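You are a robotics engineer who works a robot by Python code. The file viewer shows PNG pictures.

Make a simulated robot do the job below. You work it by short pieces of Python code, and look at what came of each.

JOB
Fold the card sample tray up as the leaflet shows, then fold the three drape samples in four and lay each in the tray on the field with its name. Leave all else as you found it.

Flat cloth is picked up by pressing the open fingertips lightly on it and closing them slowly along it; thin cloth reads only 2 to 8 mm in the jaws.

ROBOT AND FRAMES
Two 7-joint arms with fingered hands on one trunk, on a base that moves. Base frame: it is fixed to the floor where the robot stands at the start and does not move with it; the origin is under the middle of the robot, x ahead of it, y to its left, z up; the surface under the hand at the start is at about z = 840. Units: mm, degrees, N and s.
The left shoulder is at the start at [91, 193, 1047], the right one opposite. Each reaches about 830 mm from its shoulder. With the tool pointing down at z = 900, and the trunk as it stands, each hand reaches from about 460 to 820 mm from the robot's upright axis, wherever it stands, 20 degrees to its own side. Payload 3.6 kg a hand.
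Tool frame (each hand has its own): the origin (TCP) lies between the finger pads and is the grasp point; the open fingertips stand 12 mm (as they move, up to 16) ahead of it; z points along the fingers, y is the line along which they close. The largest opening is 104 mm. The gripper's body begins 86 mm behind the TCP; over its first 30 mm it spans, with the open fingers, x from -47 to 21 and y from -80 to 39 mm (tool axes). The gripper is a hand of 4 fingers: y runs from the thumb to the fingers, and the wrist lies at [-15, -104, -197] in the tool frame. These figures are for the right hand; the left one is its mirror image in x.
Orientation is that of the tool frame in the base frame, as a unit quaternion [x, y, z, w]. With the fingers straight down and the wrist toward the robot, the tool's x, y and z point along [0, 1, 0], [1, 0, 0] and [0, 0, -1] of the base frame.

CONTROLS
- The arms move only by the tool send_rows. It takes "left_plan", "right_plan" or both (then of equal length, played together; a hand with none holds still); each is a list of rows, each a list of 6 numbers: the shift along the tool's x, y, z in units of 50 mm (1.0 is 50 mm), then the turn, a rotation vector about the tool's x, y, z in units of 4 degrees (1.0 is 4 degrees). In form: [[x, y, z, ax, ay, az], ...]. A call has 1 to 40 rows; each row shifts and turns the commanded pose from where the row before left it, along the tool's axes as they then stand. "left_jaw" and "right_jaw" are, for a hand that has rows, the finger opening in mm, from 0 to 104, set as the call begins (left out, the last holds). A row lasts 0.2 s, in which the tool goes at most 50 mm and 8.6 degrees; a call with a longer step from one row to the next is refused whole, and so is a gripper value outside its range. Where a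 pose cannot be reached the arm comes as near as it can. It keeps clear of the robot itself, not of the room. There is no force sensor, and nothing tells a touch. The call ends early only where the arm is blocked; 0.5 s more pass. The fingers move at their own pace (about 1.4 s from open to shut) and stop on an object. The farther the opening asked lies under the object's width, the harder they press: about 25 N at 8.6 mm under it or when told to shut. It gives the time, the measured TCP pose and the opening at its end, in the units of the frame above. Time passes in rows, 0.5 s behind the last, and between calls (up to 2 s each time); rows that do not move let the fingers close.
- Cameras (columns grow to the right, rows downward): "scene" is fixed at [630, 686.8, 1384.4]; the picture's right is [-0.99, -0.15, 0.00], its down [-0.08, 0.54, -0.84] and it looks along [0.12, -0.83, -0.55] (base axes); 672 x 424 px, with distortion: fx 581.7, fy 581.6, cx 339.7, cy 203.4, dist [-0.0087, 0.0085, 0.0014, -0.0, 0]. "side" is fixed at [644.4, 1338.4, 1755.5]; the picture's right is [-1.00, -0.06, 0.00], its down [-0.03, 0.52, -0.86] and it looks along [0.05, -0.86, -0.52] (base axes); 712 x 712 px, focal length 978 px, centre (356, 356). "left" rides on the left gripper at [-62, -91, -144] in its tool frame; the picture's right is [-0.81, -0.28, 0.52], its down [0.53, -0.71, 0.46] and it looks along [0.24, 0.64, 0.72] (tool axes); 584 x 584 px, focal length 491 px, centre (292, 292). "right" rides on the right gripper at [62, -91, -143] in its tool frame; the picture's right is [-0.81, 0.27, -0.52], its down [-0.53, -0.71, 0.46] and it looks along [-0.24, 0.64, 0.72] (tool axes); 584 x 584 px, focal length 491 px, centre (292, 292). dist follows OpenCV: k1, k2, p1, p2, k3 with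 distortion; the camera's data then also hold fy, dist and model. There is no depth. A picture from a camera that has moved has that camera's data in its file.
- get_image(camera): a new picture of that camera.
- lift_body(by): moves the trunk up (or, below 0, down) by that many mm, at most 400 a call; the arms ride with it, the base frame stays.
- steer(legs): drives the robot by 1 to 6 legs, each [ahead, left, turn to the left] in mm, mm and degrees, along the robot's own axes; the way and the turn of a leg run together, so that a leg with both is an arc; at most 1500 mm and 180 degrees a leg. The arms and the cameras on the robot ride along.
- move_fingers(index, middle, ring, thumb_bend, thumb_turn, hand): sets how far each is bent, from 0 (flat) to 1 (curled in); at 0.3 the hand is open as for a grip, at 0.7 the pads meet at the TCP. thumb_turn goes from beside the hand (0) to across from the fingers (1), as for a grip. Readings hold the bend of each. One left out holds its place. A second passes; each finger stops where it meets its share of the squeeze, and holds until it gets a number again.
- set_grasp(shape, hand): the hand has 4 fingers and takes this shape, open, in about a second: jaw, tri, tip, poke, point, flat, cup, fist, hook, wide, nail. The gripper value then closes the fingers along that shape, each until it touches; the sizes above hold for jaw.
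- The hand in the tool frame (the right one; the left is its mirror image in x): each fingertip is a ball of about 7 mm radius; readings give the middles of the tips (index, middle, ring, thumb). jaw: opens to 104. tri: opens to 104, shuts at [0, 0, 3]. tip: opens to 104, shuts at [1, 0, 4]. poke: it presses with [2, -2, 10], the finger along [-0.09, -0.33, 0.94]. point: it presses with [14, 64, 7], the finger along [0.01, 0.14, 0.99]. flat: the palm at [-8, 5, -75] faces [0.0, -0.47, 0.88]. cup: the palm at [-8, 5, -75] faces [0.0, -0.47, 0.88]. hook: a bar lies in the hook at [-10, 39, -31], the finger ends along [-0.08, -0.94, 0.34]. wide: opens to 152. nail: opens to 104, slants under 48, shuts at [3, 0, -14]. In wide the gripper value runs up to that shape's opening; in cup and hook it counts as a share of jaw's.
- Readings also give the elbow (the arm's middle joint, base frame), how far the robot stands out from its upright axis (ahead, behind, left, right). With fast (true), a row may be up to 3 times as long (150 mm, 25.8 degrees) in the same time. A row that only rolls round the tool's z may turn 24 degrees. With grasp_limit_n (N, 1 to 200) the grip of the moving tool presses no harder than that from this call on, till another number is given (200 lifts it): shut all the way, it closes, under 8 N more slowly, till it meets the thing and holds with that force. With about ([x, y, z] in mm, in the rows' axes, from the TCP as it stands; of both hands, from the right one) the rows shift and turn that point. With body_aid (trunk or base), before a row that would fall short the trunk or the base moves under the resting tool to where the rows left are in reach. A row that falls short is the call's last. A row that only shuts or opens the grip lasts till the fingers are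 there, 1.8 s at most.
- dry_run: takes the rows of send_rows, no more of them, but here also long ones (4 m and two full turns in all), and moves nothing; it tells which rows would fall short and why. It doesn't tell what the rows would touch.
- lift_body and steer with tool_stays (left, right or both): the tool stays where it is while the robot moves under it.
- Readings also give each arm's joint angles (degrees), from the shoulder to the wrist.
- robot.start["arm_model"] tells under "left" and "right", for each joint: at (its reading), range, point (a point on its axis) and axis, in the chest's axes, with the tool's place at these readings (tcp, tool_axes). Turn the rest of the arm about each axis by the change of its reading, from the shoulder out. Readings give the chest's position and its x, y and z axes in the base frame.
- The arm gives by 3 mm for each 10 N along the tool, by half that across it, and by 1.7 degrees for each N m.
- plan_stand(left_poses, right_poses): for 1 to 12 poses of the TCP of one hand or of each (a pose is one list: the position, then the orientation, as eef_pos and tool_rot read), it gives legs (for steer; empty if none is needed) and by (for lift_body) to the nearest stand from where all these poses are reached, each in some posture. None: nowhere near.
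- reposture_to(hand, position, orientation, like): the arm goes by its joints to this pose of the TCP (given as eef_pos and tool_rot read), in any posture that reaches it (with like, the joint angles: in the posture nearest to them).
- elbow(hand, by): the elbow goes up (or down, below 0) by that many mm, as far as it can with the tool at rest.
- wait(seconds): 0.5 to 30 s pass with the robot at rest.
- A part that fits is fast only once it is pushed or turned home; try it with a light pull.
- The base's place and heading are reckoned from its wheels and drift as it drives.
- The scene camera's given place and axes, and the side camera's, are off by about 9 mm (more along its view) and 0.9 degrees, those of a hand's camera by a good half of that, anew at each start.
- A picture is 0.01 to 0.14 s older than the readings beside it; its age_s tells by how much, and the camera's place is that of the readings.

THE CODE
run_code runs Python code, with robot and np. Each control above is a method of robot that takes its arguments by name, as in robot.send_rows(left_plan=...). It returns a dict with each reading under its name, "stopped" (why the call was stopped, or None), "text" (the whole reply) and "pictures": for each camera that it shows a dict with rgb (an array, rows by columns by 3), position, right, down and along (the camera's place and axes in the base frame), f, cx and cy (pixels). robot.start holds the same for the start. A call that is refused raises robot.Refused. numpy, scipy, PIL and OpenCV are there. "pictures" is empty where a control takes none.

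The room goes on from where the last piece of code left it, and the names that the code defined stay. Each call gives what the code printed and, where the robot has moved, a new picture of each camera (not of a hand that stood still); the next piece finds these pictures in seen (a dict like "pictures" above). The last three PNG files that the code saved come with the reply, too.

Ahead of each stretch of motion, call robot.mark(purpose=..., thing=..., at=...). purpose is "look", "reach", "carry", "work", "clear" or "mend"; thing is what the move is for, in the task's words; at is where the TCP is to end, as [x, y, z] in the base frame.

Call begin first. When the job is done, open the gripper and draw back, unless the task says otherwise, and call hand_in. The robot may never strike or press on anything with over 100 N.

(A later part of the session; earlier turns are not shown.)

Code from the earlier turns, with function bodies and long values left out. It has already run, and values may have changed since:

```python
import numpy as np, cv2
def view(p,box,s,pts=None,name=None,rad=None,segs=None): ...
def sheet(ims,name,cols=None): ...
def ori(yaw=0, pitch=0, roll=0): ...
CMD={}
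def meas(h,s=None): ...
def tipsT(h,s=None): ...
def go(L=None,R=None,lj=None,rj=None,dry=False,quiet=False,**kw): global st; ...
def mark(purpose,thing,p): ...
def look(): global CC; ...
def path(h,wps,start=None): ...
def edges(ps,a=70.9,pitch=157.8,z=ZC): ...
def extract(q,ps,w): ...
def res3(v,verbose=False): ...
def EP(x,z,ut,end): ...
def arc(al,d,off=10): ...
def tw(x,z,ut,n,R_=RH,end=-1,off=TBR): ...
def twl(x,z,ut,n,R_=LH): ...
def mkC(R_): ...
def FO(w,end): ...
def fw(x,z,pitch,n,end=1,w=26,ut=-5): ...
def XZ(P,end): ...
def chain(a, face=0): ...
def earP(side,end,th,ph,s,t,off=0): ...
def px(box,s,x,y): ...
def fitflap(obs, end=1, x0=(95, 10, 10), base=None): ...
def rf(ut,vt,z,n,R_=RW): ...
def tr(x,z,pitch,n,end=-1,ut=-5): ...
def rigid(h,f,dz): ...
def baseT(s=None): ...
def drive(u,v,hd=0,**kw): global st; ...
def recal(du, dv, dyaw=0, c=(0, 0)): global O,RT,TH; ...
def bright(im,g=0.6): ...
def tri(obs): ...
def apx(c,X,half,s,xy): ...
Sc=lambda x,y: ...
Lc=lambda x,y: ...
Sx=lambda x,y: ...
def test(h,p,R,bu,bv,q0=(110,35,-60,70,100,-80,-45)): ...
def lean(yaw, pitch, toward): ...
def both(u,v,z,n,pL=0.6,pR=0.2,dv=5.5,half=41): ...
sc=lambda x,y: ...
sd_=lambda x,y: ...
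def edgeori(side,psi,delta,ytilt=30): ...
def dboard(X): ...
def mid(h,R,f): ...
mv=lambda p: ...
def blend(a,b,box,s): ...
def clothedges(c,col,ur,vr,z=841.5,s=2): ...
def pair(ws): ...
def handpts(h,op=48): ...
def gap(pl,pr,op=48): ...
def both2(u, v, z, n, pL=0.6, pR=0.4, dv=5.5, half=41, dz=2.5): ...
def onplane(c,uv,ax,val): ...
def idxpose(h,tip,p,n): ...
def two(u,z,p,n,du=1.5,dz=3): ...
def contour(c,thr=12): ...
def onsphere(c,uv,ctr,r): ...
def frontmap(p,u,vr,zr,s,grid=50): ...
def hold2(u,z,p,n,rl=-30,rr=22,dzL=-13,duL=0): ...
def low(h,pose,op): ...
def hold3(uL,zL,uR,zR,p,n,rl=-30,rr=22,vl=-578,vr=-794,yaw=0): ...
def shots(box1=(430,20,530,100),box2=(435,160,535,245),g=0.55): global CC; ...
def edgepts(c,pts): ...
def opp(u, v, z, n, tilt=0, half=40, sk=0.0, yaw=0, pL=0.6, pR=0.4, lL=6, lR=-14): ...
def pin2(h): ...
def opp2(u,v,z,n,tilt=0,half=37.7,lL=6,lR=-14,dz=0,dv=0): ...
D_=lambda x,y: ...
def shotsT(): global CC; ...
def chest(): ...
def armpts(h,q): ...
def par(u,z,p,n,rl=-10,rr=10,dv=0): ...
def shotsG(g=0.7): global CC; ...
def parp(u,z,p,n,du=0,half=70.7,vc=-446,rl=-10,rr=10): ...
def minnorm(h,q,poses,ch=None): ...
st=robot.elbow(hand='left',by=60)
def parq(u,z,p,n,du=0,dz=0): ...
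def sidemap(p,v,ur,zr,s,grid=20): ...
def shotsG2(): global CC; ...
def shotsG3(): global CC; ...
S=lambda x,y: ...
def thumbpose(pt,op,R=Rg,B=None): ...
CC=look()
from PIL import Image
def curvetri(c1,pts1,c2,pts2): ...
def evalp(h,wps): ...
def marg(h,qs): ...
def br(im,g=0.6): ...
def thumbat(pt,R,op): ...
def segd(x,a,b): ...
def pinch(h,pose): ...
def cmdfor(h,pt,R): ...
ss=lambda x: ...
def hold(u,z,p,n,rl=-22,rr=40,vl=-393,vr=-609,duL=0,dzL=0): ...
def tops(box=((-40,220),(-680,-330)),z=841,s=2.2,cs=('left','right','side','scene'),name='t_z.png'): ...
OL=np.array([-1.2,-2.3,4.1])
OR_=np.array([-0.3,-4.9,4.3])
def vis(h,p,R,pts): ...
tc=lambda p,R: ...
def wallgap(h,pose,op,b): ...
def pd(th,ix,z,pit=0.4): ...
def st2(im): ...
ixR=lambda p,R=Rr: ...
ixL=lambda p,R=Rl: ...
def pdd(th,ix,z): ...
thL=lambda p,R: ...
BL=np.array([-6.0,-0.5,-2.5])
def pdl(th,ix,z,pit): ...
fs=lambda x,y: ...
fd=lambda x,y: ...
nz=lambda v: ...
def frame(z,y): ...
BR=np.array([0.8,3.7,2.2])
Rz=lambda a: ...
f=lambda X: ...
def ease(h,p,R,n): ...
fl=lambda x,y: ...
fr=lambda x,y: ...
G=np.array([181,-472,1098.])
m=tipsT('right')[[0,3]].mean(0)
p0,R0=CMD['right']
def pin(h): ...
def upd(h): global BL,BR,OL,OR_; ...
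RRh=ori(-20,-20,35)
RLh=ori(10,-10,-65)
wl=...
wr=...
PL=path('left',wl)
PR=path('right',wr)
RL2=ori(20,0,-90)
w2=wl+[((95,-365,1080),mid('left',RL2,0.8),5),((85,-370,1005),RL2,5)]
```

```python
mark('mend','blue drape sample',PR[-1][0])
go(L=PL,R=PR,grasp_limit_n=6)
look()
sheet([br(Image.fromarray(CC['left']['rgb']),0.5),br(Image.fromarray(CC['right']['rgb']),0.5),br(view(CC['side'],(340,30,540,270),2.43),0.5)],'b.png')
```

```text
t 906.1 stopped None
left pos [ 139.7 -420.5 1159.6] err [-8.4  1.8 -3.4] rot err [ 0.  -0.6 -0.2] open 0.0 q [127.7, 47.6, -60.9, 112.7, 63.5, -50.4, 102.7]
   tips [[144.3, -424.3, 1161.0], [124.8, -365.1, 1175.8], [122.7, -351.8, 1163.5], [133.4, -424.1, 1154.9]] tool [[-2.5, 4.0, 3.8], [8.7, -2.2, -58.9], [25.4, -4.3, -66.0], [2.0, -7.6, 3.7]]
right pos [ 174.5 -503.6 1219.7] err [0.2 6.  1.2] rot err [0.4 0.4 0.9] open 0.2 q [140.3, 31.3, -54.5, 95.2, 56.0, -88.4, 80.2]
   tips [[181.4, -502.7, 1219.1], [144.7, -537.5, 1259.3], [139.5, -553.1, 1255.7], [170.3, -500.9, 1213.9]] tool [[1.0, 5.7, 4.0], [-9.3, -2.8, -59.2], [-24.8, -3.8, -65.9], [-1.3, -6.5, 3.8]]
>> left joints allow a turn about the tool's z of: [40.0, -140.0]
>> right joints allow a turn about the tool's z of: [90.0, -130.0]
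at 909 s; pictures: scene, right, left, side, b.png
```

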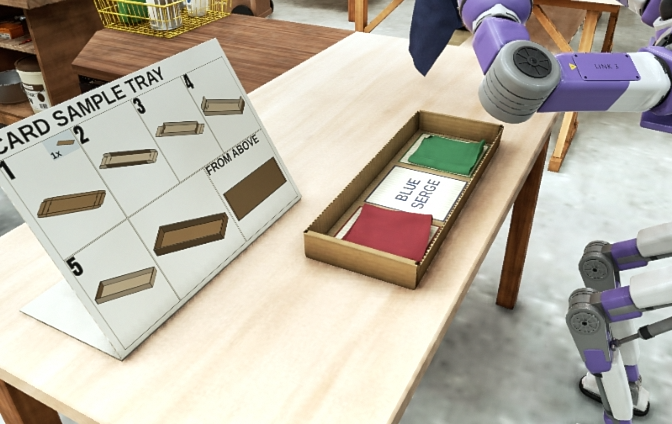

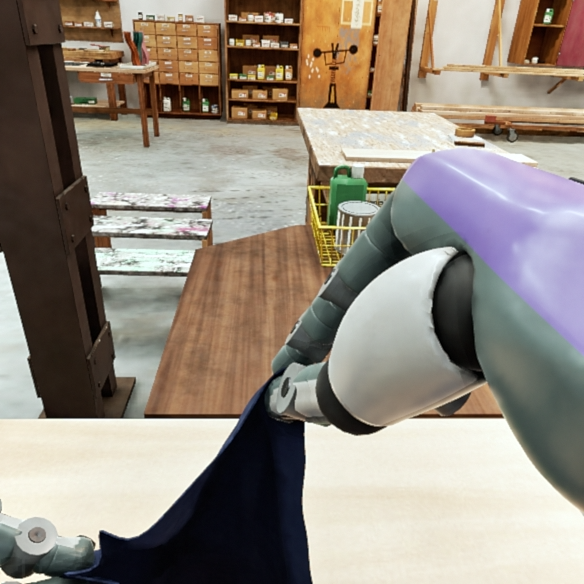

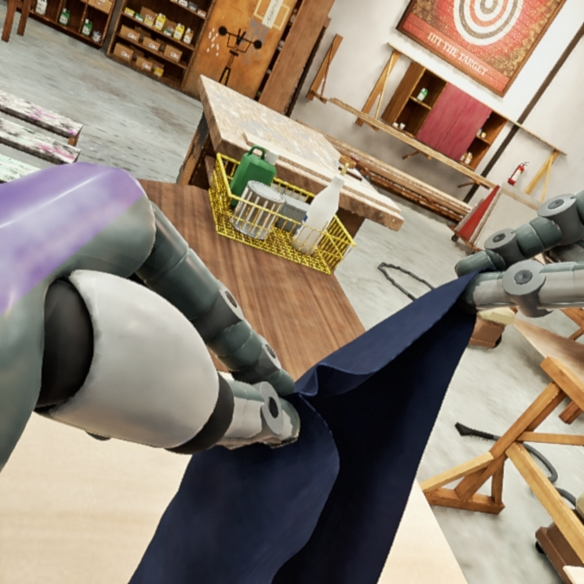

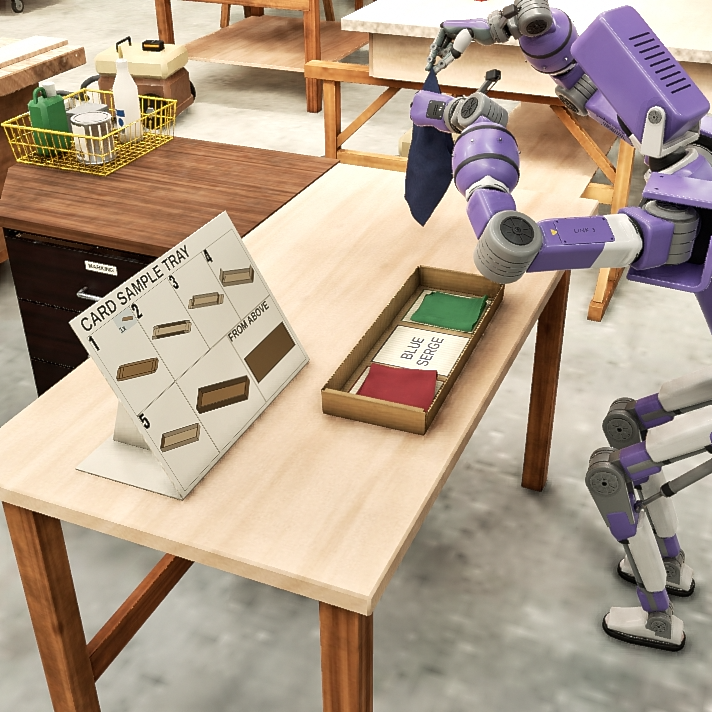

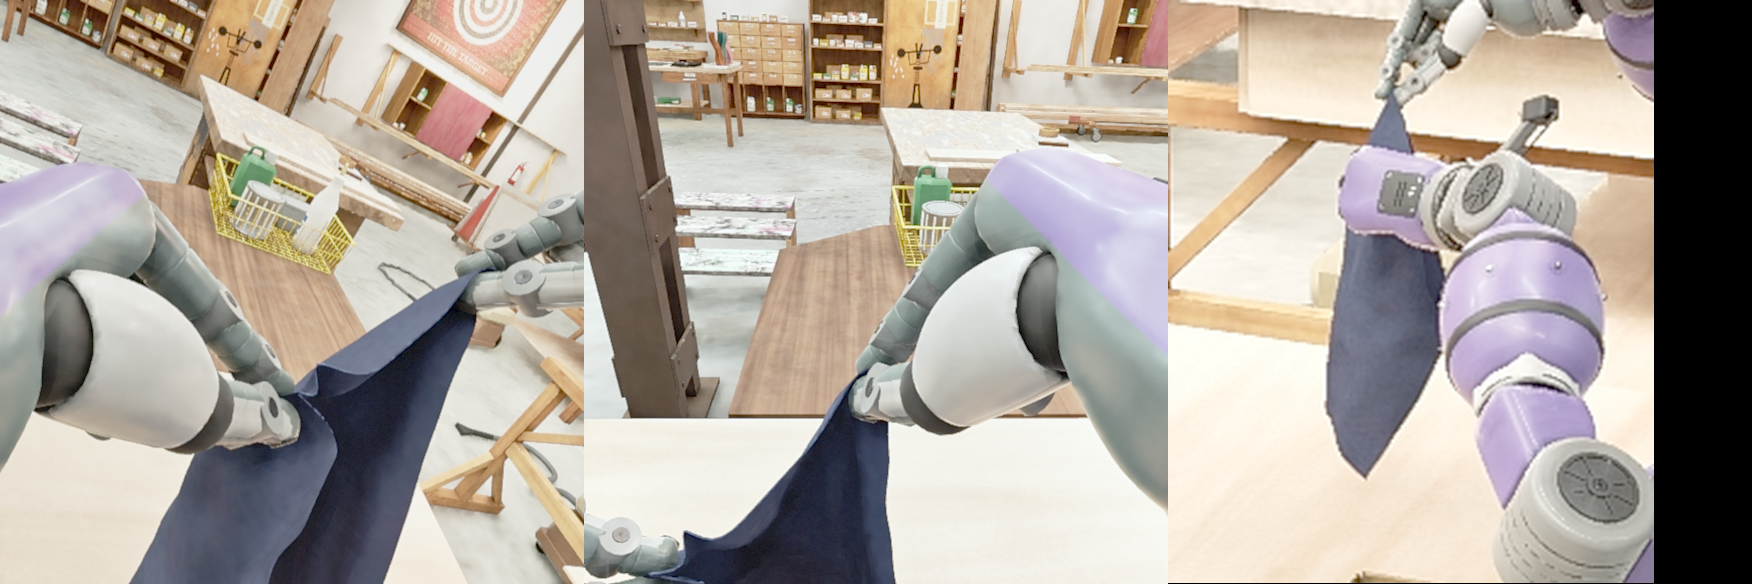

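```python
RL2=ori(10,0,-72); p0=CMD['left'][0].copy(); pr=CMD['right'][0].copy()
wl=[(p0+[0,2,0],None,2),(p0+[-8,25,-5],None,2),((112,-385,1055),RL2,6)]
wr=[(None,None,2),(pr+[0,0,28],None,8)]
evalp('left',wl); evalp('right',wr); print(vis('left',*wl[-1][:2],[(150,-470,1020),(175,-500,1130),(175,-500,930),(175,-500,1245)]))
mark('mend','blue drape sample corner',(150,-470,1025))
go(L=wl,R=wr,lj=40)
```

```text
left q end [111.  61. -61. 124.  59. -37. 112.] min/max q6 -50 -37 elbow [-179.   15. 1015.] min elbow z 1015.0
right q end [144.  30. -54.  91.  57. -90.  78.] min/max q6 -90 -89 elbow [ -89. -766. 1151.] min elbow z 1133.0
[[365, 415], [544, 272], [298, 466], [790, 78]]
t 912.7 stopped None
left pos [ 105.3 -382.5 1050. ] err [-6.7  2.5 -5. ] rot err [ 0.2 -0.6  0.1] open 39.5 q [109.7, 62.1, -60.5, 126.1, 57.4, -37.3, 113.6]
   tips [[132.9, -381.5, 1049.3], [92.3, -336.8, 1056.1], [88.3, -324.3, 1043.1], [78.9, -390.4, 1048.7]] tool [[-0.3, 27.3, 4.0], [8.8, -4.7, -46.8], [25.2, -6.6, -55.1], [0.0, -27.4, 3.3]]
right pos [ 175.6 -504.8 1246.9] err [1.3 4.8 0.4] rot err [0.5 0.5 0.8] open 0.2 q [144.7, 29.3, -54.8, 89.3, 57.9, -88.6, 77.6]
   tips [[182.6, -503.9, 1246.3], [145.9, -538.7, 1286.5], [140.6, -554.3, 1282.8], [171.4, -502.1, 1241.1]] tool [[1.0, 5.7, 4.0], [-9.3, -2.8, -59.2], [-24.8, -3.8, -65.9], [-1.3, -6.5, 3.8]]
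>> left joints allow a turn about the tool's z of: [360.0, -150.0]
>> right joints allow a turn about the tool's z of: [80.0, -120.0]
at 913 s; pictures: scene, right, left, side
```

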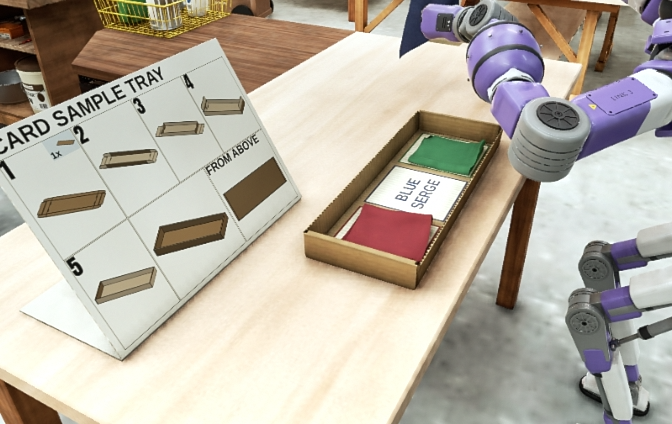

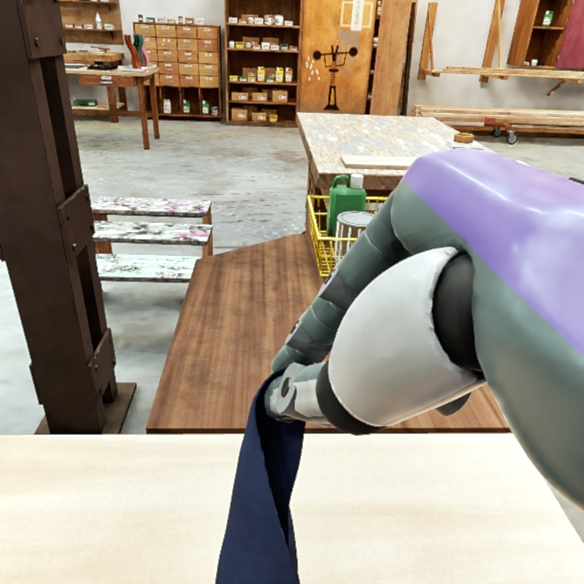

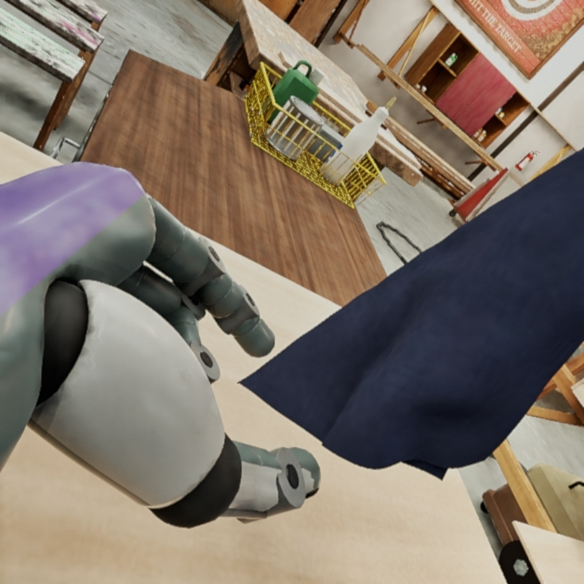

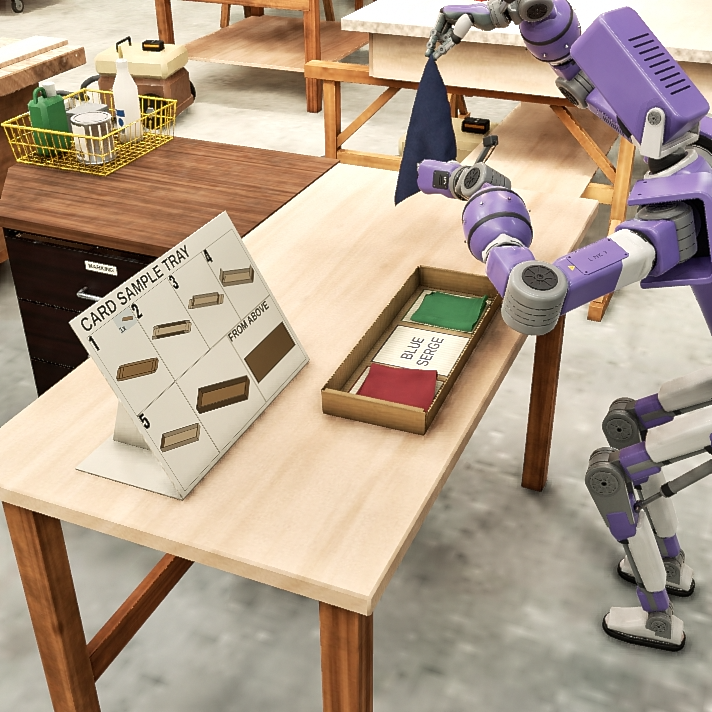

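```python
look(); look()
sheet([br(view(CC['left'],(220,130,584,520),2.6),0.35),br(view(CC['right'],(190,350,350,584),4.3),0.35),br(view(CC['side'],(370,40,490,220),5.6),0.4)],'c.png')
```

```text
at 915 s; pictures: none, as the robot has not moved
```

View /workdir/runs/start0/c.png

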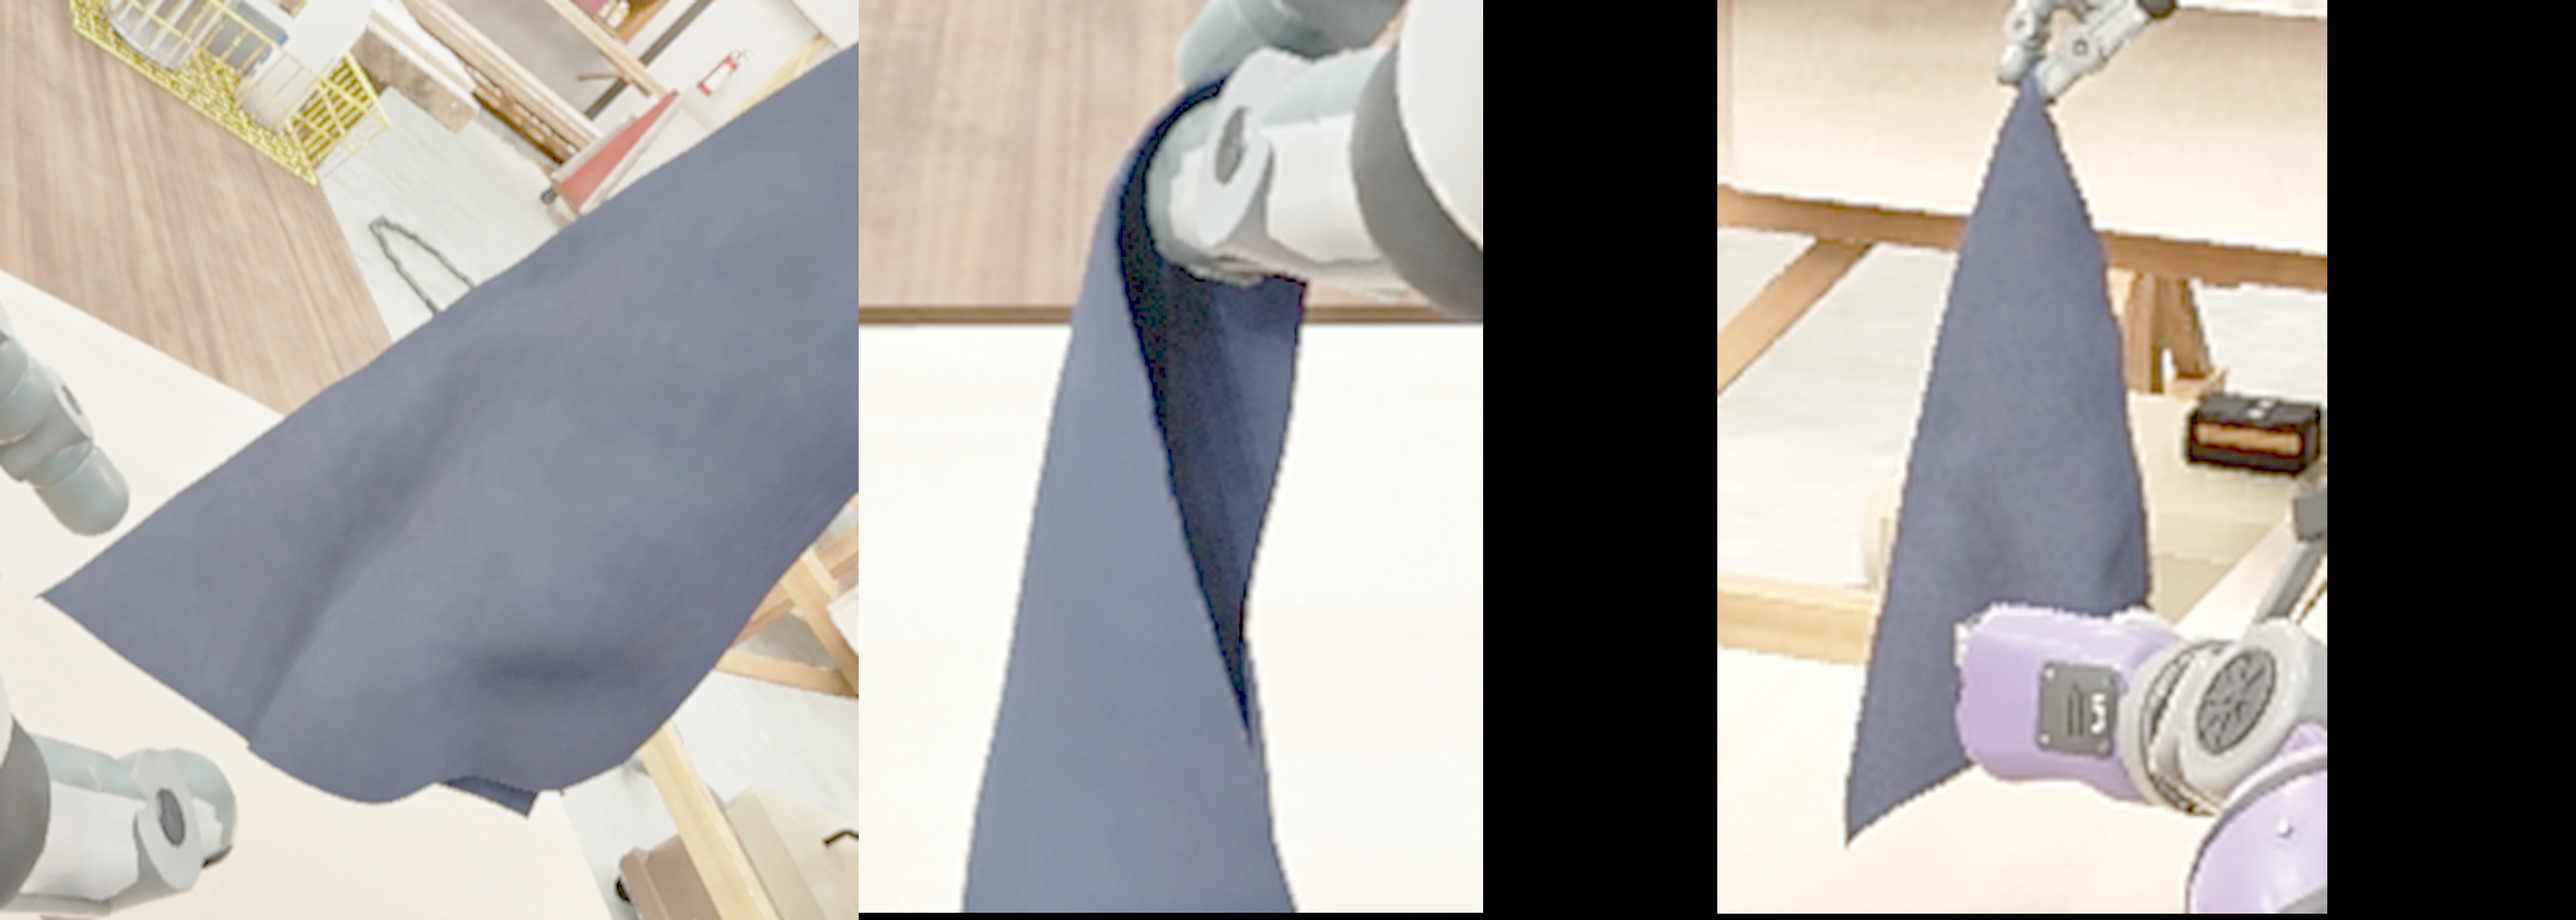

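```python
k=2838/2576
fl=lambda x,y:(220+x*k/2.6-0.5,130+y*k/2.6-0.5)
fr=lambda x,y:(190+(x*k-946)/4.3-0.5,350+y*k/4.3-0.5)
fd=lambda x,y:(370+(x*k-1892)/5.6-0.5,40+y*k/5.6-0.5)
A=pin('right'); print(A)
sil=[fd(2050,110),fd(2075,170),fd(2102,240),fd(2120,340),fd(2145,490),fd(2150,600)]
print('left edge'); eL=curvetri('right',[fr(1120,230),fr(1135,340),fr(1170,470),fr(1210,610),fr(1255,750),fr(1295,905)],'side',sil)
print('tail',tri([('left',fl(38,596)),('side',fd(1848,848))]))
print('corner 1',[onsphere('left',fl(530,817),A,r) for r in (220,230)])
print('front silhouette'); curvetri('left',[fl(857,495),fl(790,570),fl(740,640),fl(650,745)],'side',sil)
print('hem'); 
for xy in ((250,748),(380,803),(470,780),(560,790),(620,765)): print(xy,[onsphere('left',fl(*xy),A,r) for r in (230,260)])
```

```text
[ 177.00616362 -502.98832253 1243.68417952]
left edge
(256.4565217391304, 408.42857142857144) [ 169.  -489.1 1238.7] 0.3 -0.2 17
(260.29968944099375, 436.611801242236) [ 164.8 -490.6 1228.9] 0.2 0.22 23
(269.2670807453416, 469.9192546583851) [ 160.3 -494.  1216.7] 0.1 0.72 33
(279.51552795031057, 505.7888198757764) [ 155.4 -498.  1202.9] 0.2 1.24 46
(291.0450310559006, 541.6583850931677) [ 150.8 -502.7 1188.2] 0.4 1.74 61
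(301.29347826086956, 581.3711180124224) [ 146.6 -507.2 1169.5] 0.5 2.26 80
tail (array([ 238.8, -464.7,  919. ]), [0.8, 0.3])
corner 1 [array([ 110., -504., 1034.]), array([ 122., -525., 1022.])]
front silhouette
(582.6399307214524, 339.2482680363115) [ 146.1 -535.2 1119.8] 0.4 3.18 132
(554.2497611084567, 371.02830864787387) [ 141.4 -536.  1098.8] 0.6 3.52 153
(533.0630673674152, 400.68967988533205) [ 142.6 -550.6 1077.1] 0.5 3.78 177
(494.92701863354034, 445.18173674151933) [ 143.6 -569.8 1036.5] 0.2 4.42 220
hem
code233:3: RuntimeWarning: invalid value encountered in sqrt
  p=CC[c]; d=ray(p,np.array(uv,float)); d/=np.linalg.norm(d); o=p['position']-ctr; b=o@d; t=-b+np.sqrt(b*b-o@o+r*r); return (p['position']+t*d).round()
(250, 748) [array([nan, nan, nan]), array([ 147., -474.,  987.])]
(380, 803) [array([ 108., -463., 1028.]), array([ 142., -518.,  986.])]
(470, 780) [array([ 129., -511., 1019.]), array([ 156., -556.,  990.])]
(560, 790) [array([ 133., -543., 1022.]), array([ 156., -586.,  998.])]
(620, 765) [array([ 144., -570., 1026.]), array([ 165., -610., 1007.])]
at 915 s; pictures: none, as the robot has not moved
```

```python
upd('right');upd('left')
pr0,Rr0=CMD['right']
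for a in (-60,-80,-100):
  for P in ((175,-503,1244),(200,-560,1230),(230,-520,1220)):
    Rn=Rz(a)@Rr0; print(a,P,end=' '); evalp('right',[(cmdfor('right',P,Rn),Rn,14)])
for yaw,roll,P in ((30,-72,(120,-470,1020)),(45,-72,(120,-470,1020)),(45,-60,(120,-470,1020)),(60,-60,(150,-490,1010)),(60,-72,(150,-490,1010)),(75,-60,(150,-490,1010))):
    Rn=ori(yaw,0,roll); print(yaw,roll,P,Rn[:,2].round(2),end=' '); evalp('left',[(np.array(P)-40*Rn[:,2],Rn,8),(P,Rn,3)])
```

```text
-60 (175, -503, 1244) right q end [ 158.    1.  -76.   61.   36. -126.  110.] min/max q6 -126 -92 elbow [ -91. -609. 1216.] min elbow z 1158.0
-60 (200, -560, 1230) right q end [ 154.   10.  -76.   67.   34. -123.  108.] min/max q6 -123 -92 elbow [ -81. -656. 1200.] min elbow z 1157.0
-60 (230, -520, 1220) right q end [ 154.   -0.  -77.   52.   32. -116.  108.] min/max q6 -116 -92 elbow [ -79. -601. 1196.] min elbow z 1157.0
-80 (175, -503, 1244) right q end [ 161.  -25.  -85.    9.   30. -118.  104.] min/max q6 -127 -93 elbow [-133. -474. 1204.] min elbow z 1160.0
-80 (200, -560, 1230) right q end [ 157.   -7.  -83.   35.   29. -124.  110.] min/max q6 -126 -93 elbow [ -91. -564. 1205.] min elbow z 1159.0
-80 (230, -520, 1220) right q end [ 153.    1.  -85.   60.   33. -136.  129.] min/max q6 -136 -93 elbow [ -76. -607. 1191.] min elbow z 1159.0
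-100 (175, -503, 1244) right q end [ 123.  -78. -135.   71.  125.  -85.  270.] min/max q6 -218 -85 elbow [-310. -321. 1022.] min elbow z 1022.0
-100 (200, -560, 1230) right q end [ 143. -316.  -88. -552. -122.  124.  -34.] min/max q6 -126 124 elbow [-119. -828. 1117.] min elbow z 1117.0
-100 (230, -520, 1220) right q end [ 148. -111. -122. -177.   16.  -46.   49.] min/max q6 -123 -46 elbow [-471. -349.  978.] min elbow z 978.0
30 -72 (120, -470, 1020) [ 0.48 -0.82 -0.31] left q end [107.  36. -65. 130.  18. -76. 144.] min/max q6 -76 -41 elbow [-93. -84. 971.] min elbow z 971.0
45 -72 (120, -470, 1020) [ 0.67 -0.67 -0.31] left q end [111.  26. -71. 130.  10. -99. 152.] min/max q6 -102 -44 elbow [ -66. -133.  979.] min elbow z 979.0
45 -60 (120, -470, 1020) [ 0.61 -0.61 -0.5 ] left q end [ 121.   25.  -73.  126.   27. -102.  150.] min/max q6 -106 -45 elbow [ -56. -139. 1030.] min elbow z 1013.0
60 -60 (150, -490, 1010) [ 0.75 -0.43 -0.5 ] left q end [ 122.   12.  -77.  112.   21. -114.  156.] min/max q6 -120 -48 elbow [ -40. -210. 1030.] min elbow z 1009.0
60 -72 (150, -490, 1010) [ 0.82 -0.48 -0.31] left q end [ 113.   13.  -76.  116.    3. -112.  158.] min/max q6 -118 -46 elbow [ -46. -205.  982.] min elbow z 982.0
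75 -60 (150, -490, 1010) [ 0.84 -0.22 -0.5 ] left q end [ 123.    2.  -78.  101.   20. -126.  163.] min/max q6 -133 -51 elbow [ -38. -262. 1035.] min elbow z 1009.0
at 915 s; pictures: none, as the robot has not moved
```

```python
for h in (0,120,220):
  print('--- trunk',h)
  for o in ((-20,-15,0),(-40,-15,10),(-20,-10,-20),(-60,-20,35),(-80,-15,35)):
    Rn=ori(*o); P=np.array((175,-520,1175-h)); print(o,end=' '); evalp('right',[(cmdfor('right',P,Rr0),Rr0,5),(cmdfor('right',P,Rn),Rn,14)])
  for yaw,roll in ((30,-60),(50,-50),(65,-50)):
    Rn=ori(yaw,0,roll); P=np.array((120,-490,950-h)); print(yaw,roll,end=' '); evalp('left',[(P-40*Rn[:,2],Rn,8),(P,Rn,3)])
```

```text
--- trunk 0
(-20, -15, 0) right q end [ 152.   19.  -70.   79.   56. -108.   65.] min/max q6 -108 -86 elbow [ -83. -706. 1186.] min elbow z 1106.0
(-40, -15, 10) right q end [ 151.   16.  -71.   77.   51. -115.   84.] min/max q6 -115 -86 elbow [ -79. -690. 1186.] min elbow z 1106.0
(-20, -10, -20) right q end [ 157.    5.  -80.   58.   55. -114.   49.] min/max q6 -114 -86 elbow [ -86. -632. 1210.] min elbow z 1106.0
(-60, -20, 35) right q end [ 145.   19.  -69.   94.   38. -120.  111.] min/max q6 -120 -86 elbow [ -70. -710. 1156.] min elbow z 1106.0
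(-80, -15, 35) right q end [ 148.    9.  -72.   77.   36. -131.  120.] min/max q6 -131 -86 elbow [ -66. -652. 1171.] min elbow z 1106.0
30 -60 left q end [107.  31. -73. 126.  19. -81. 140.] min/max q6 -82 -42 elbow [ -81. -108.  964.] min elbow z 964.0
50 -50 left q end [ 118.   17.  -79.  119.   27. -109.  151.] min/max q6 -114 -47 elbow [ -45. -183. 1012.] min elbow z 1011.0
65 -50 left q end [ 119.    8.  -80.  110.   27. -122.  161.] min/max q6 -129 -50 elbow [ -39. -233. 1015.] min elbow z 1010.0
--- trunk 120
(-20, -15, 0) right q end [ 138.   25.  -73.   97.   50. -107.   77.] min/max q6 -107 -79 elbow [ -66. -740. 1115.] min elbow z 1040.0
(-40, -15, 10) right q end [ 136.   22.  -72.   96.   45. -116.   95.] min/max q6 -116 -79 elbow [ -59. -721. 1109.] min elbow z 1040.0
(-20, -10, -20) right q end [ 143.   13.  -81.   80.   52. -115.   64.] min/max q6 -115 -79 elbow [ -58. -675. 1143.] min elbow z 1040.0
(-60, -20, 35) right q end [ 129.   23.  -71.  108.   27. -122.  119.] min/max q6 -122 -79 elbow [ -55. -727. 1070.] min elbow z 1040.0
(-80, -15, 35) right q end [ 130.   12.  -71.   93.   27. -134.  129.] min/max q6 -134 -79 elbow [ -43. -672. 1079.] min elbow z 1040.0
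30 -60 left q end [ 87.  31. -74. 121.  -1. -70. 139.] min/max q6 -72 -41 elbow [-125. -109.  875.] min elbow z 875.0
50 -50 left q end [  99.   18.  -83.  115.    6. -102.  150.] min/max q6 -108 -46 elbow [ -76. -179.  910.] min elbow z 910.0
65 -50 left q end [ 100.    9.  -84.  107.    6. -116.  159.] min/max q6 -123 -49 elbow [ -67. -229.  912.] min elbow z 912.0
--- trunk 220
(-20, -15, 0) right q end [ 126.   28.  -76.  105.   40. -104.   84.] min/max q6 -104 -71 elbow [ -63. -753. 1051.] min elbow z 990.0
(-40, -15, 10) right q end [ 123.   24.  -73.  103.   35. -114.  101.] min/max q6 -114 -71 elbow [ -55. -732. 1038.] min elbow z 990.0
(-20, -10, -20) right q end [ 131.   16.  -83.   88.   45. -114.   72.] min/max q6 -114 -71 elbow [ -46. -690. 1079.] min elbow z 990.0
(-60, -20, 35) right q end [ 113.   24.  -72.  113.   13. -120.  121.] min/max q6 -120 -71 elbow [ -61. -733.  989.] min elbow z 987.0
(-80, -15, 35) right q end [ 114.   13.  -70.   98.   13. -133.  130.] min/max q6 -133 -71 elbow [ -46. -676.  993.] min elbow z 987.0
30 -60 left q end [ 72.  29. -72. 109. -16. -58. 140.] min/max q6 -60 -40 elbow [-171. -121.  820.] min elbow z 820.0
50 -50 left q end [ 84.  17. -83. 106.  -9. -91. 149.] min/max q6 -97 -45 elbow [-120. -181.  842.] min elbow z 842.0
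65 -50 left q end [  85.    8.  -84.   98.   -9. -106.  158.] min/max q6 -113 -48 elbow [-111. -230.  843.] min elbow z 842.0
at 915 s; pictures: none, as the robot has not moved
```

```python
for o in ((-25,-20,-5),(-30,-25,-10),(-20,-25,-20),(-40,-25,5),(-35,-35,-15)):
  for P in ((215,-520,1185),(240,-560,1180)):
    Rn=ori(*o); print(o,P,Rn[:,2].round(2),end=' '); evalp('right',[(cmdfor('right',P,Rn),Rn,14)])
for yaw,roll in ((45,-60),(55,-55),(60,-65)):
  for P in ((150,-500,965),(175,-540,960)):
    Rn=ori(yaw,0,roll); P=np.array(P); print(yaw,roll,P,end=' '); evalp('left',[(P-40*Rn[:,2],Rn,8),(P,Rn,3)])
```

```text
(-25, -20, -5) (215, -520, 1185) [ 0.27 -0.22 -0.94] right q end [ 154.   10.  -77.   64.   49. -105.   62.] min/max q6 -105 -91 elbow [ -80. -660. 1198.] min elbow z 1158.0
(-25, -20, -5) (240, -560, 1180) [ 0.27 -0.22 -0.94] right q end [ 152.   14.  -77.   62.   47. -101.   57.] min/max q6 -101 -91 elbow [ -78. -679. 1189.] min elbow z 1158.0
(-30, -25, -10) (215, -520, 1185) [ 0.27 -0.36 -0.89] right q end [ 155.    6.  -82.   61.   44. -109.   63.] min/max q6 -109 -91 elbow [ -81. -634. 1201.] min elbow z 1159.0
(-30, -25, -10) (240, -560, 1180) [ 0.27 -0.36 -0.89] right q end [ 153.   10.  -82.   59.   42. -104.   60.] min/max q6 -104 -91 elbow [ -77. -655. 1192.] min elbow z 1159.0
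(-20, -25, -20) (215, -520, 1185) [ 0.26 -0.46 -0.85] right q end [ 155.    6.  -84.   62.   44. -107.   54.] min/max q6 -107 -91 elbow [ -81. -634. 1203.] min elbow z 1160.0
(-20, -25, -20) (240, -560, 1180) [ 0.26 -0.46 -0.85] right q end [ 154.   10.  -84.   61.   42. -102.   51.] min/max q6 -102 -91 elbow [ -77. -656. 1193.] min elbow z 1159.0
(-40, -25, 5) (215, -520, 1185) [ 0.38 -0.2  -0.9 ] right q end [ 153.   10.  -78.   68.   43. -110.   77.] min/max q6 -110 -91 elbow [ -77. -658. 1193.] min elbow z 1158.0
(-40, -25, 5) (240, -560, 1180) [ 0.38 -0.2  -0.9 ] right q end [ 151.   14.  -78.   66.   41. -105.   74.] min/max q6 -105 -91 elbow [ -75. -679. 1183.] min elbow z 1157.0
(-35, -35, -15) (215, -520, 1185) [ 0.31 -0.53 -0.79] right q end [ 155.    1.  -89.   60.   37. -113.   67.] min/max q6 -113 -92 elbow [ -80. -610. 1198.] min elbow z 1160.0
(-35, -35, -15) (240, -560, 1180) [ 0.31 -0.53 -0.79] right q end [ 153.    6.  -89.   59.   35. -108.   65.] min/max q6 -108 -92 elbow [ -74. -634. 1189.] min elbow z 1160.0
45 -60 [ 150 -500  965] left q end [113.  20. -76. 117.  16. -97. 148.] min/max q6 -101 -45 elbow [ -54. -166.  984.] min elbow z 984.0
45 -60 [ 175 -540  960] left q end [113.  13. -77. 107.  14. -93. 148.] min/max q6 -98 -45 elbow [ -46. -206.  983.] min elbow z 983.0
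55 -55 [ 150 -500  965] left q end [ 118.   13.  -78.  111.   21. -109.  153.] min/max q6 -114 -47 elbow [ -42. -204. 1008.] min elbow z 1007.0
55 -55 [ 175 -540  960] left q end [ 118.    6.  -79.  100.   20. -104.  152.] min/max q6 -110 -48 elbow [ -39. -244. 1007.] min elbow z 1005.0
60 -65 [ 150 -500  965] left q end [ 111.   11.  -78.  112.    6. -112.  157.] min/max q6 -119 -47 elbow [ -47. -216.  972.] min elbow z 972.0
60 -65 [ 175 -540  960] left q end [ 111.    4.  -78.  101.    5. -107.  157.] min/max q6 -114 -47 elbow [ -46. -254.  973.] min elbow z 973.0
at 915 s; pictures: none, as the robot has not moved
```

```python
Rn=ori(-28,-22,-12); cr=cmdfor('right',(232,-548,1190),Rn)
RL3=ori(38,0,-62); cl=np.array([110,-455,1005.])
PL=ease('left',cl,RL3,12); PR=ease('right',cr,Rn,12)
evalp('left',[(cl,RL3,12)]); print(vis('left',cl,RL3,[(165,-545,970),(232,-548,1080),(232,-548,870)]))
r=go(L=PL,R=PR,dry=True)
if r['text'].startswith('every'): go(L=PL,R=PR)
```

```text
left q end [114.  33. -69. 132.  24. -93. 145.] min/max q6 -93 -41 elbow [ -77. -100.  998.] min elbow z 996.0
[[442, 460], [599, 248], [361, 462]]
left rows 12 max step [10.7  3.7]
right rows 12 max step [10.9  6.2]
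every row is in reach
left fingertips at the last pose, as now bent (base frame): [[595.0, -628.0, 1000.0], [550.0, -591.0, 1016.0], [543.0, -578.0, 1005.0], [542.0, -644.0, 1000.0]]
right fingertips at the last pose, as now bent (base frame): [[661.0, -767.0, 1192.0], [643.0, -742.0, 1248.0], [629.0, -748.0, 1257.0], [652.0, -760.0, 1188.0]]
t 918.4 stopped None
left pos [ 104.1 -452.6 1001.1] err [-5.9  2.4 -3.9] rot err [ 0.2 -0.5 -0.2] open 39.4 q [111.4, 32.8, -68.4, 133.2, 22.3, -93.8, 143.9]
   tips [[127.9, -438.8, 999.7], [72.4, -419.7, 1015.2], [61.8, -408.9, 1004.6], [84.3, -471.7, 999.3]] tool [[-0.3, 27.3, 4.0], [8.8, -4.7, -46.8], [25.2, -6.6, -55.1], [0.0, -27.4, 3.3]]
right pos [ 231.1 -543.5 1194. ] err [0.9 8.  0.8] rot err [0.5 0.2 0.9] open 0.2 q [154.1, 5.6, -79.7, 53.3, 43.8, -104.9, 54.9]
   tips [[238.2, -546.9, 1191.6], [210.5, -529.7, 1248.6], [200.1, -539.9, 1257.3], [225.9, -543.1, 1188.4]] tool [[1.3, 6.4, 5.0], [-9.3, -2.8, -59.2], [-24.8, -3.8, -65.9], [-1.3, -6.5, 3.8]]
>> left joints allow a turn about the tool's z of: [360.0, -50.0]
>> right joints allow a turn about the tool's z of: [30.0, -80.0]
at 919 s; pictures: scene, right, left, side
```

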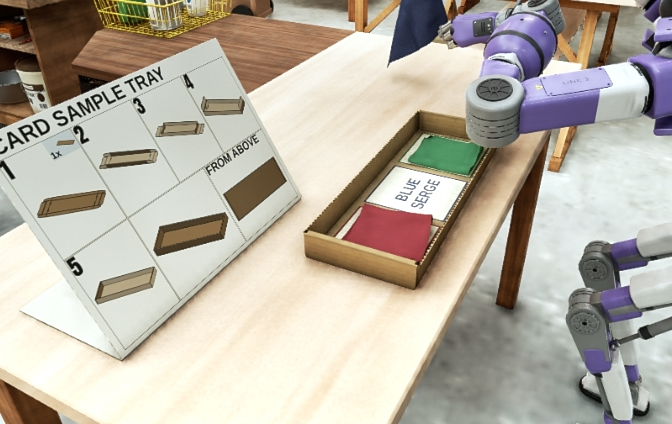

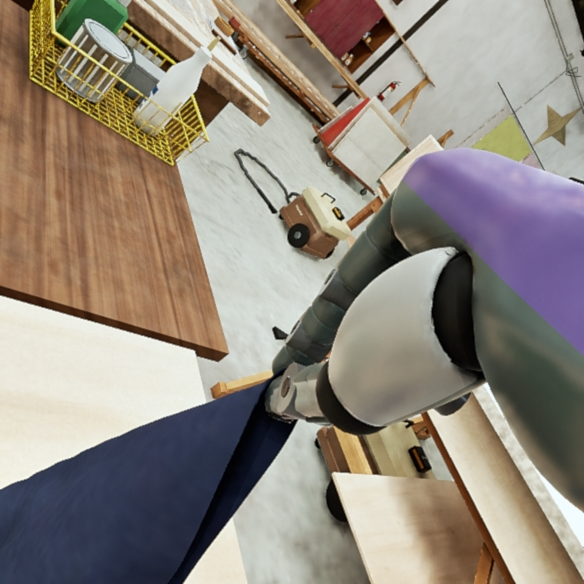

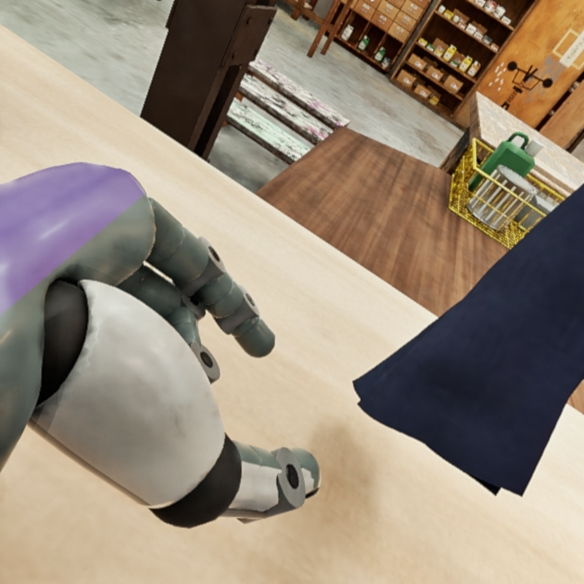

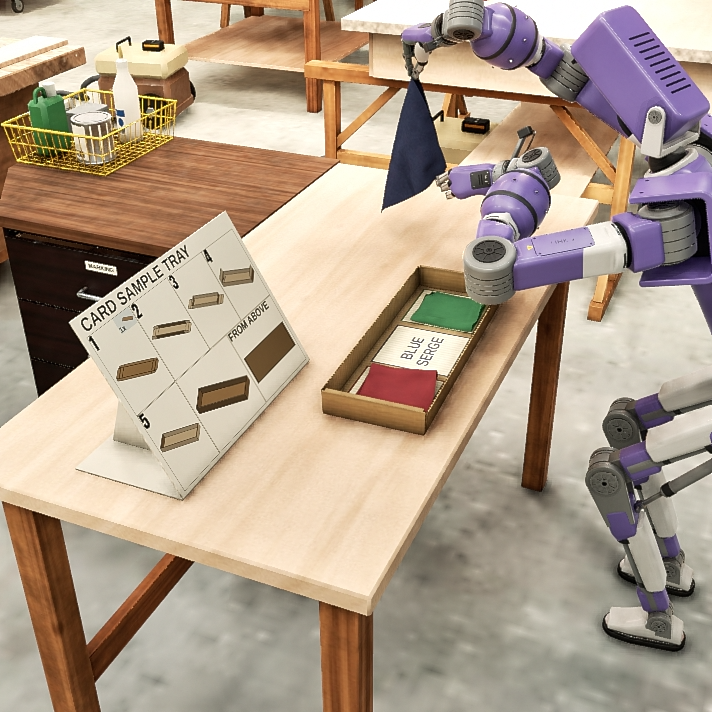

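```python
look(); look()
sheet([br(view(CC['left'],(330,250,584,530),3.4),0.35),br(view(CC['scene'],(380,0,470,80),9),0.4),br(view(CC['side'],(370,120,470,220),8),0.4)],'c.png')
```

```text
at 920 s; pictures: none, as the robot has not moved
```

View /workdir/runs/start0/c.png

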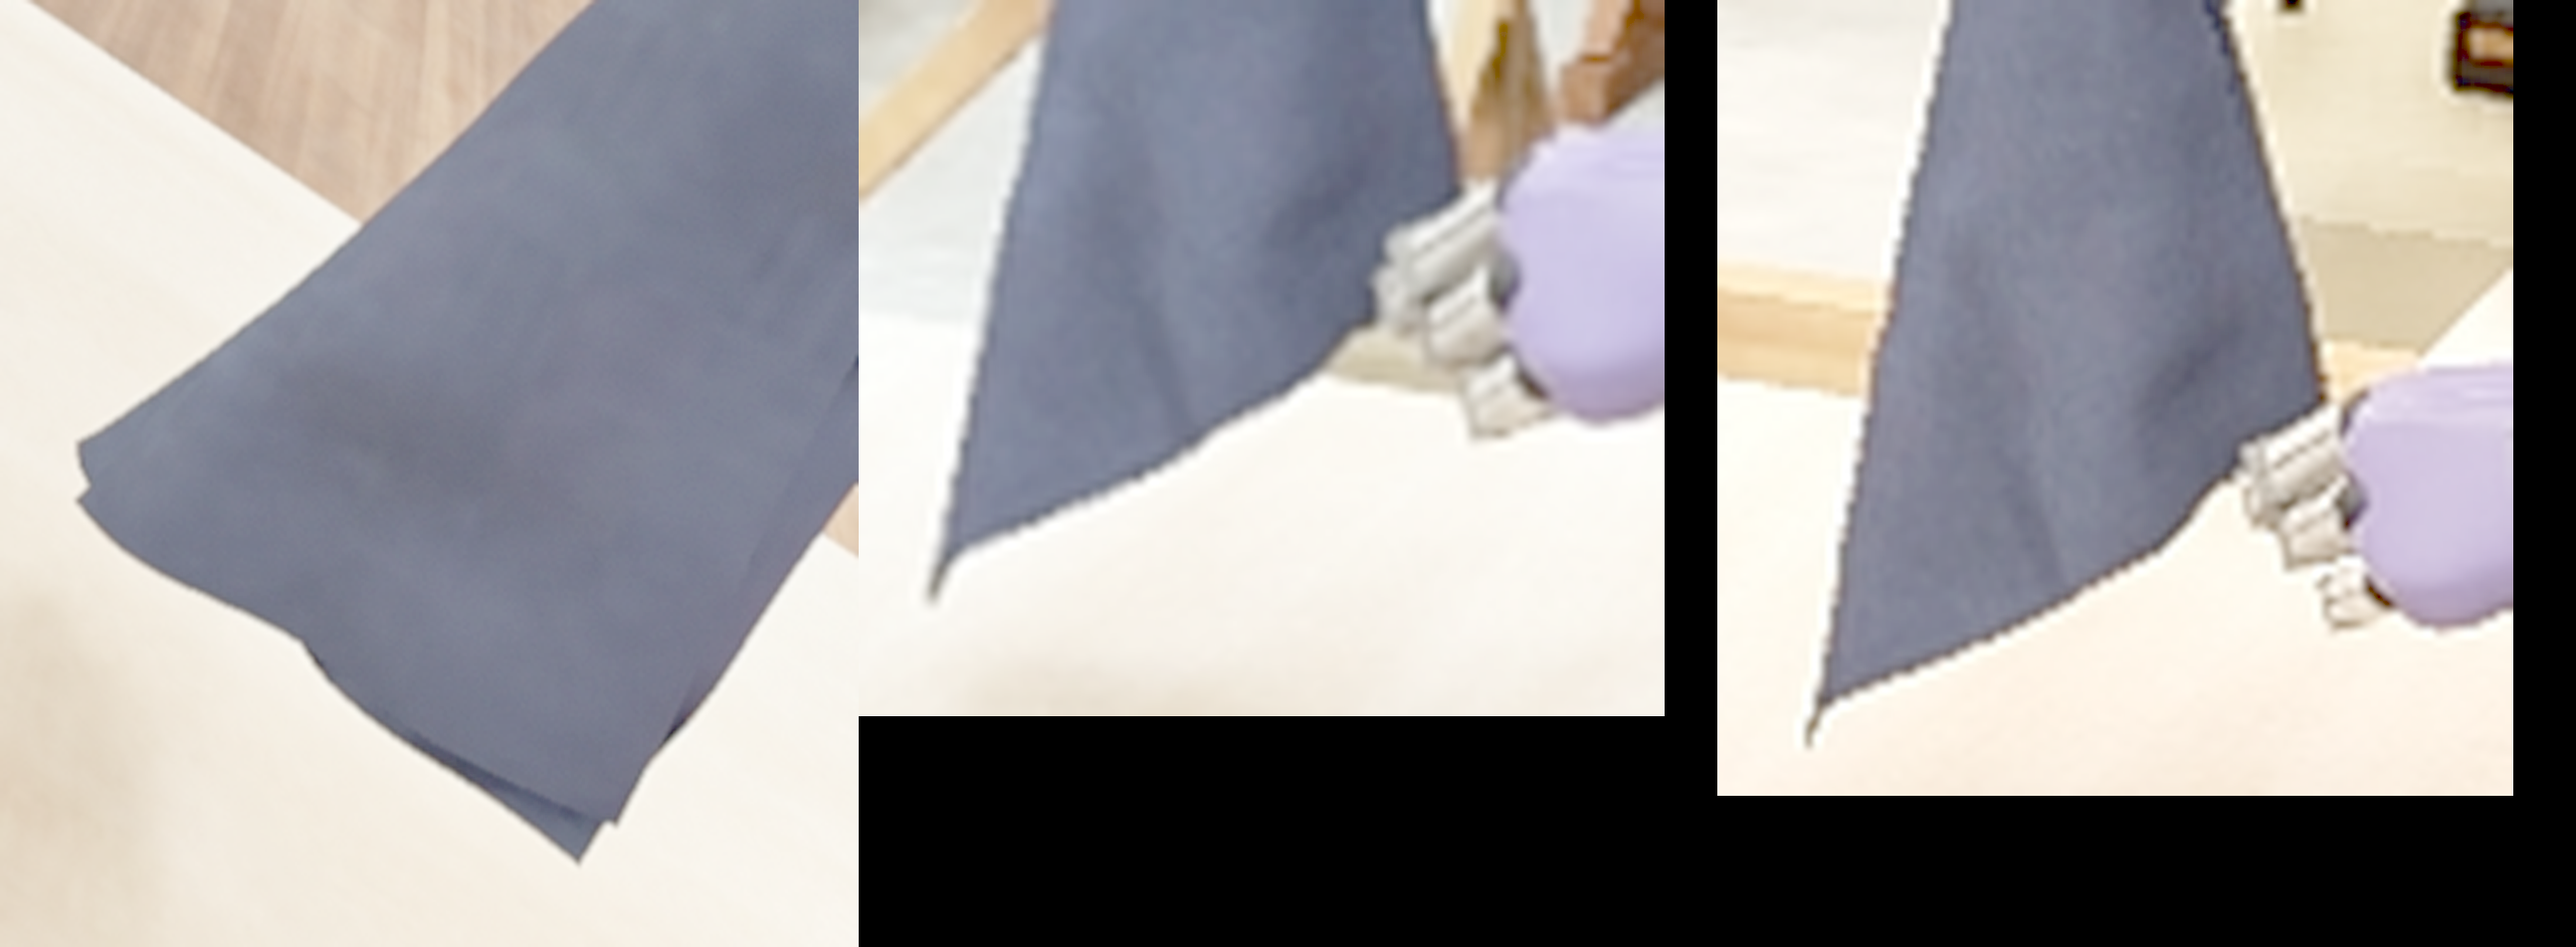

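```python
k=2589/2576
fl=lambda x,y:(330+x*k/3.4-0.5,250+y*k/3.4-0.5)
fs=lambda x,y:(380+(x*k-863)/9-0.5,y*k/9-0.5)
fd=lambda x,y:(370+(x*k-1726)/8-0.5,120+y*k/8-0.5)
A=pin('right'); print(A)
sil=[fd(2225,0),fd(2255,100),fd(2283,200),fd(2308,300),fd(2328,400)]
sil2=[fs(1428,0),fs(1443,80),fs(1460,180)]
print('left edge'); eL=curvetri('left',[fl(617,824),fl(655,757),fl(700,668),fl(750,560),fl(800,455),fl(857,360)],'side',sil)
print('right edge'); eR=curvetri('left',[fl(579,862),fl(665,745),fl(710,690),fl(780,585),fl(857,487)],'side',sil)
print('hem'); hem=curvetri('left',[fl(520,785),fl(420,738),fl(305,643),fl(170,580),fl(80,498)],'side',[fd(2330,420),fd(2235,470),fd(2160,545),fd(2050,605),fd(1930,660),fd(1825,705)])
print('tail',tri([('left',fl(80,443)),('side',fd(1808,745)),('scene',fs(932,600))]))
print(CC['left']['position'].round())
sheet([br(view(CC['right'],(130,350,330,584),4),0.3),br(view(CC['left'],(470,340,584,510),5.5),0.3),br(view(CC['side'],(400,70,460,190),7.8),0.3)],'c.png')
```

```text
[ 232.0485541  -544.99039232 1189.97522128]
left edge
(511.8863947753015, 493.07599561563757) [ 165.3 -585.5  976.3] 0.1 3.84 227
(523.1192683595177, 473.27066587504567) [ 166.6 -581.1  989.2] 0.3 3.44 214
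(536.4213554987213, 446.9620935330654) [ 168.  -574.8 1004.7] 0.3 2.98 198
(551.2014523200585, 415.03708439897696) [ 170.2 -567.8 1022. ] 0.3 2.44 180
(565.9815491413957, 383.9988810741688) [ 172.2 -561.6 1037.5] 0.1 1.96 165
(582.8308595177201, 355.91669711362806) [ 175.3 -558.1 1051.1] 0.0 1.5 151
right edge
(500.65352119108513, 504.3088691998539) [ 163.3 -585.6  968.2] 0.3 4.12 236
(526.0752877237852, 469.72344263792473) [ 167.1 -580.7  991.6] 0.3 3.36 212
(539.3773748629887, 453.46533613445376) [ 169.1 -579.2 1001.9] 0.3 3.02 201
(560.0695104128608, 422.4271328096456) [ 172.7 -575.  1019.9] 0.1 2.42 183
(582.8308595177201, 393.4581430398247) [ 176.9 -573.  1036. ] 0.1 1.86 166
hem
(483.2130069419072, 481.5475200949945) [ 459.7 -783.1  729.4] 0.0 6.76 566
(453.6528132992328, 467.65422908293755) [ 162.5 -554.7  971.7] 0.1 0.34 229
(419.6585906101571, 439.5720451223968) [ 299.8 -603.2  861.4] 0.0 4.32 341
(379.7523291925466, 420.9491231275119) [ 190.8 -523.3  946.9] 0.4 2.0 248
(353.1481549141396, 396.70976434051886) [ 191.3 -502.8  950.3] 0.0 2.24 247
tail (array([ 297.4, -526.3,  871.4]), [5.2, 0.9, 0.9])
[ -21. -438. 1126.]
at 920 s; pictures: none, as the robot has not moved
```

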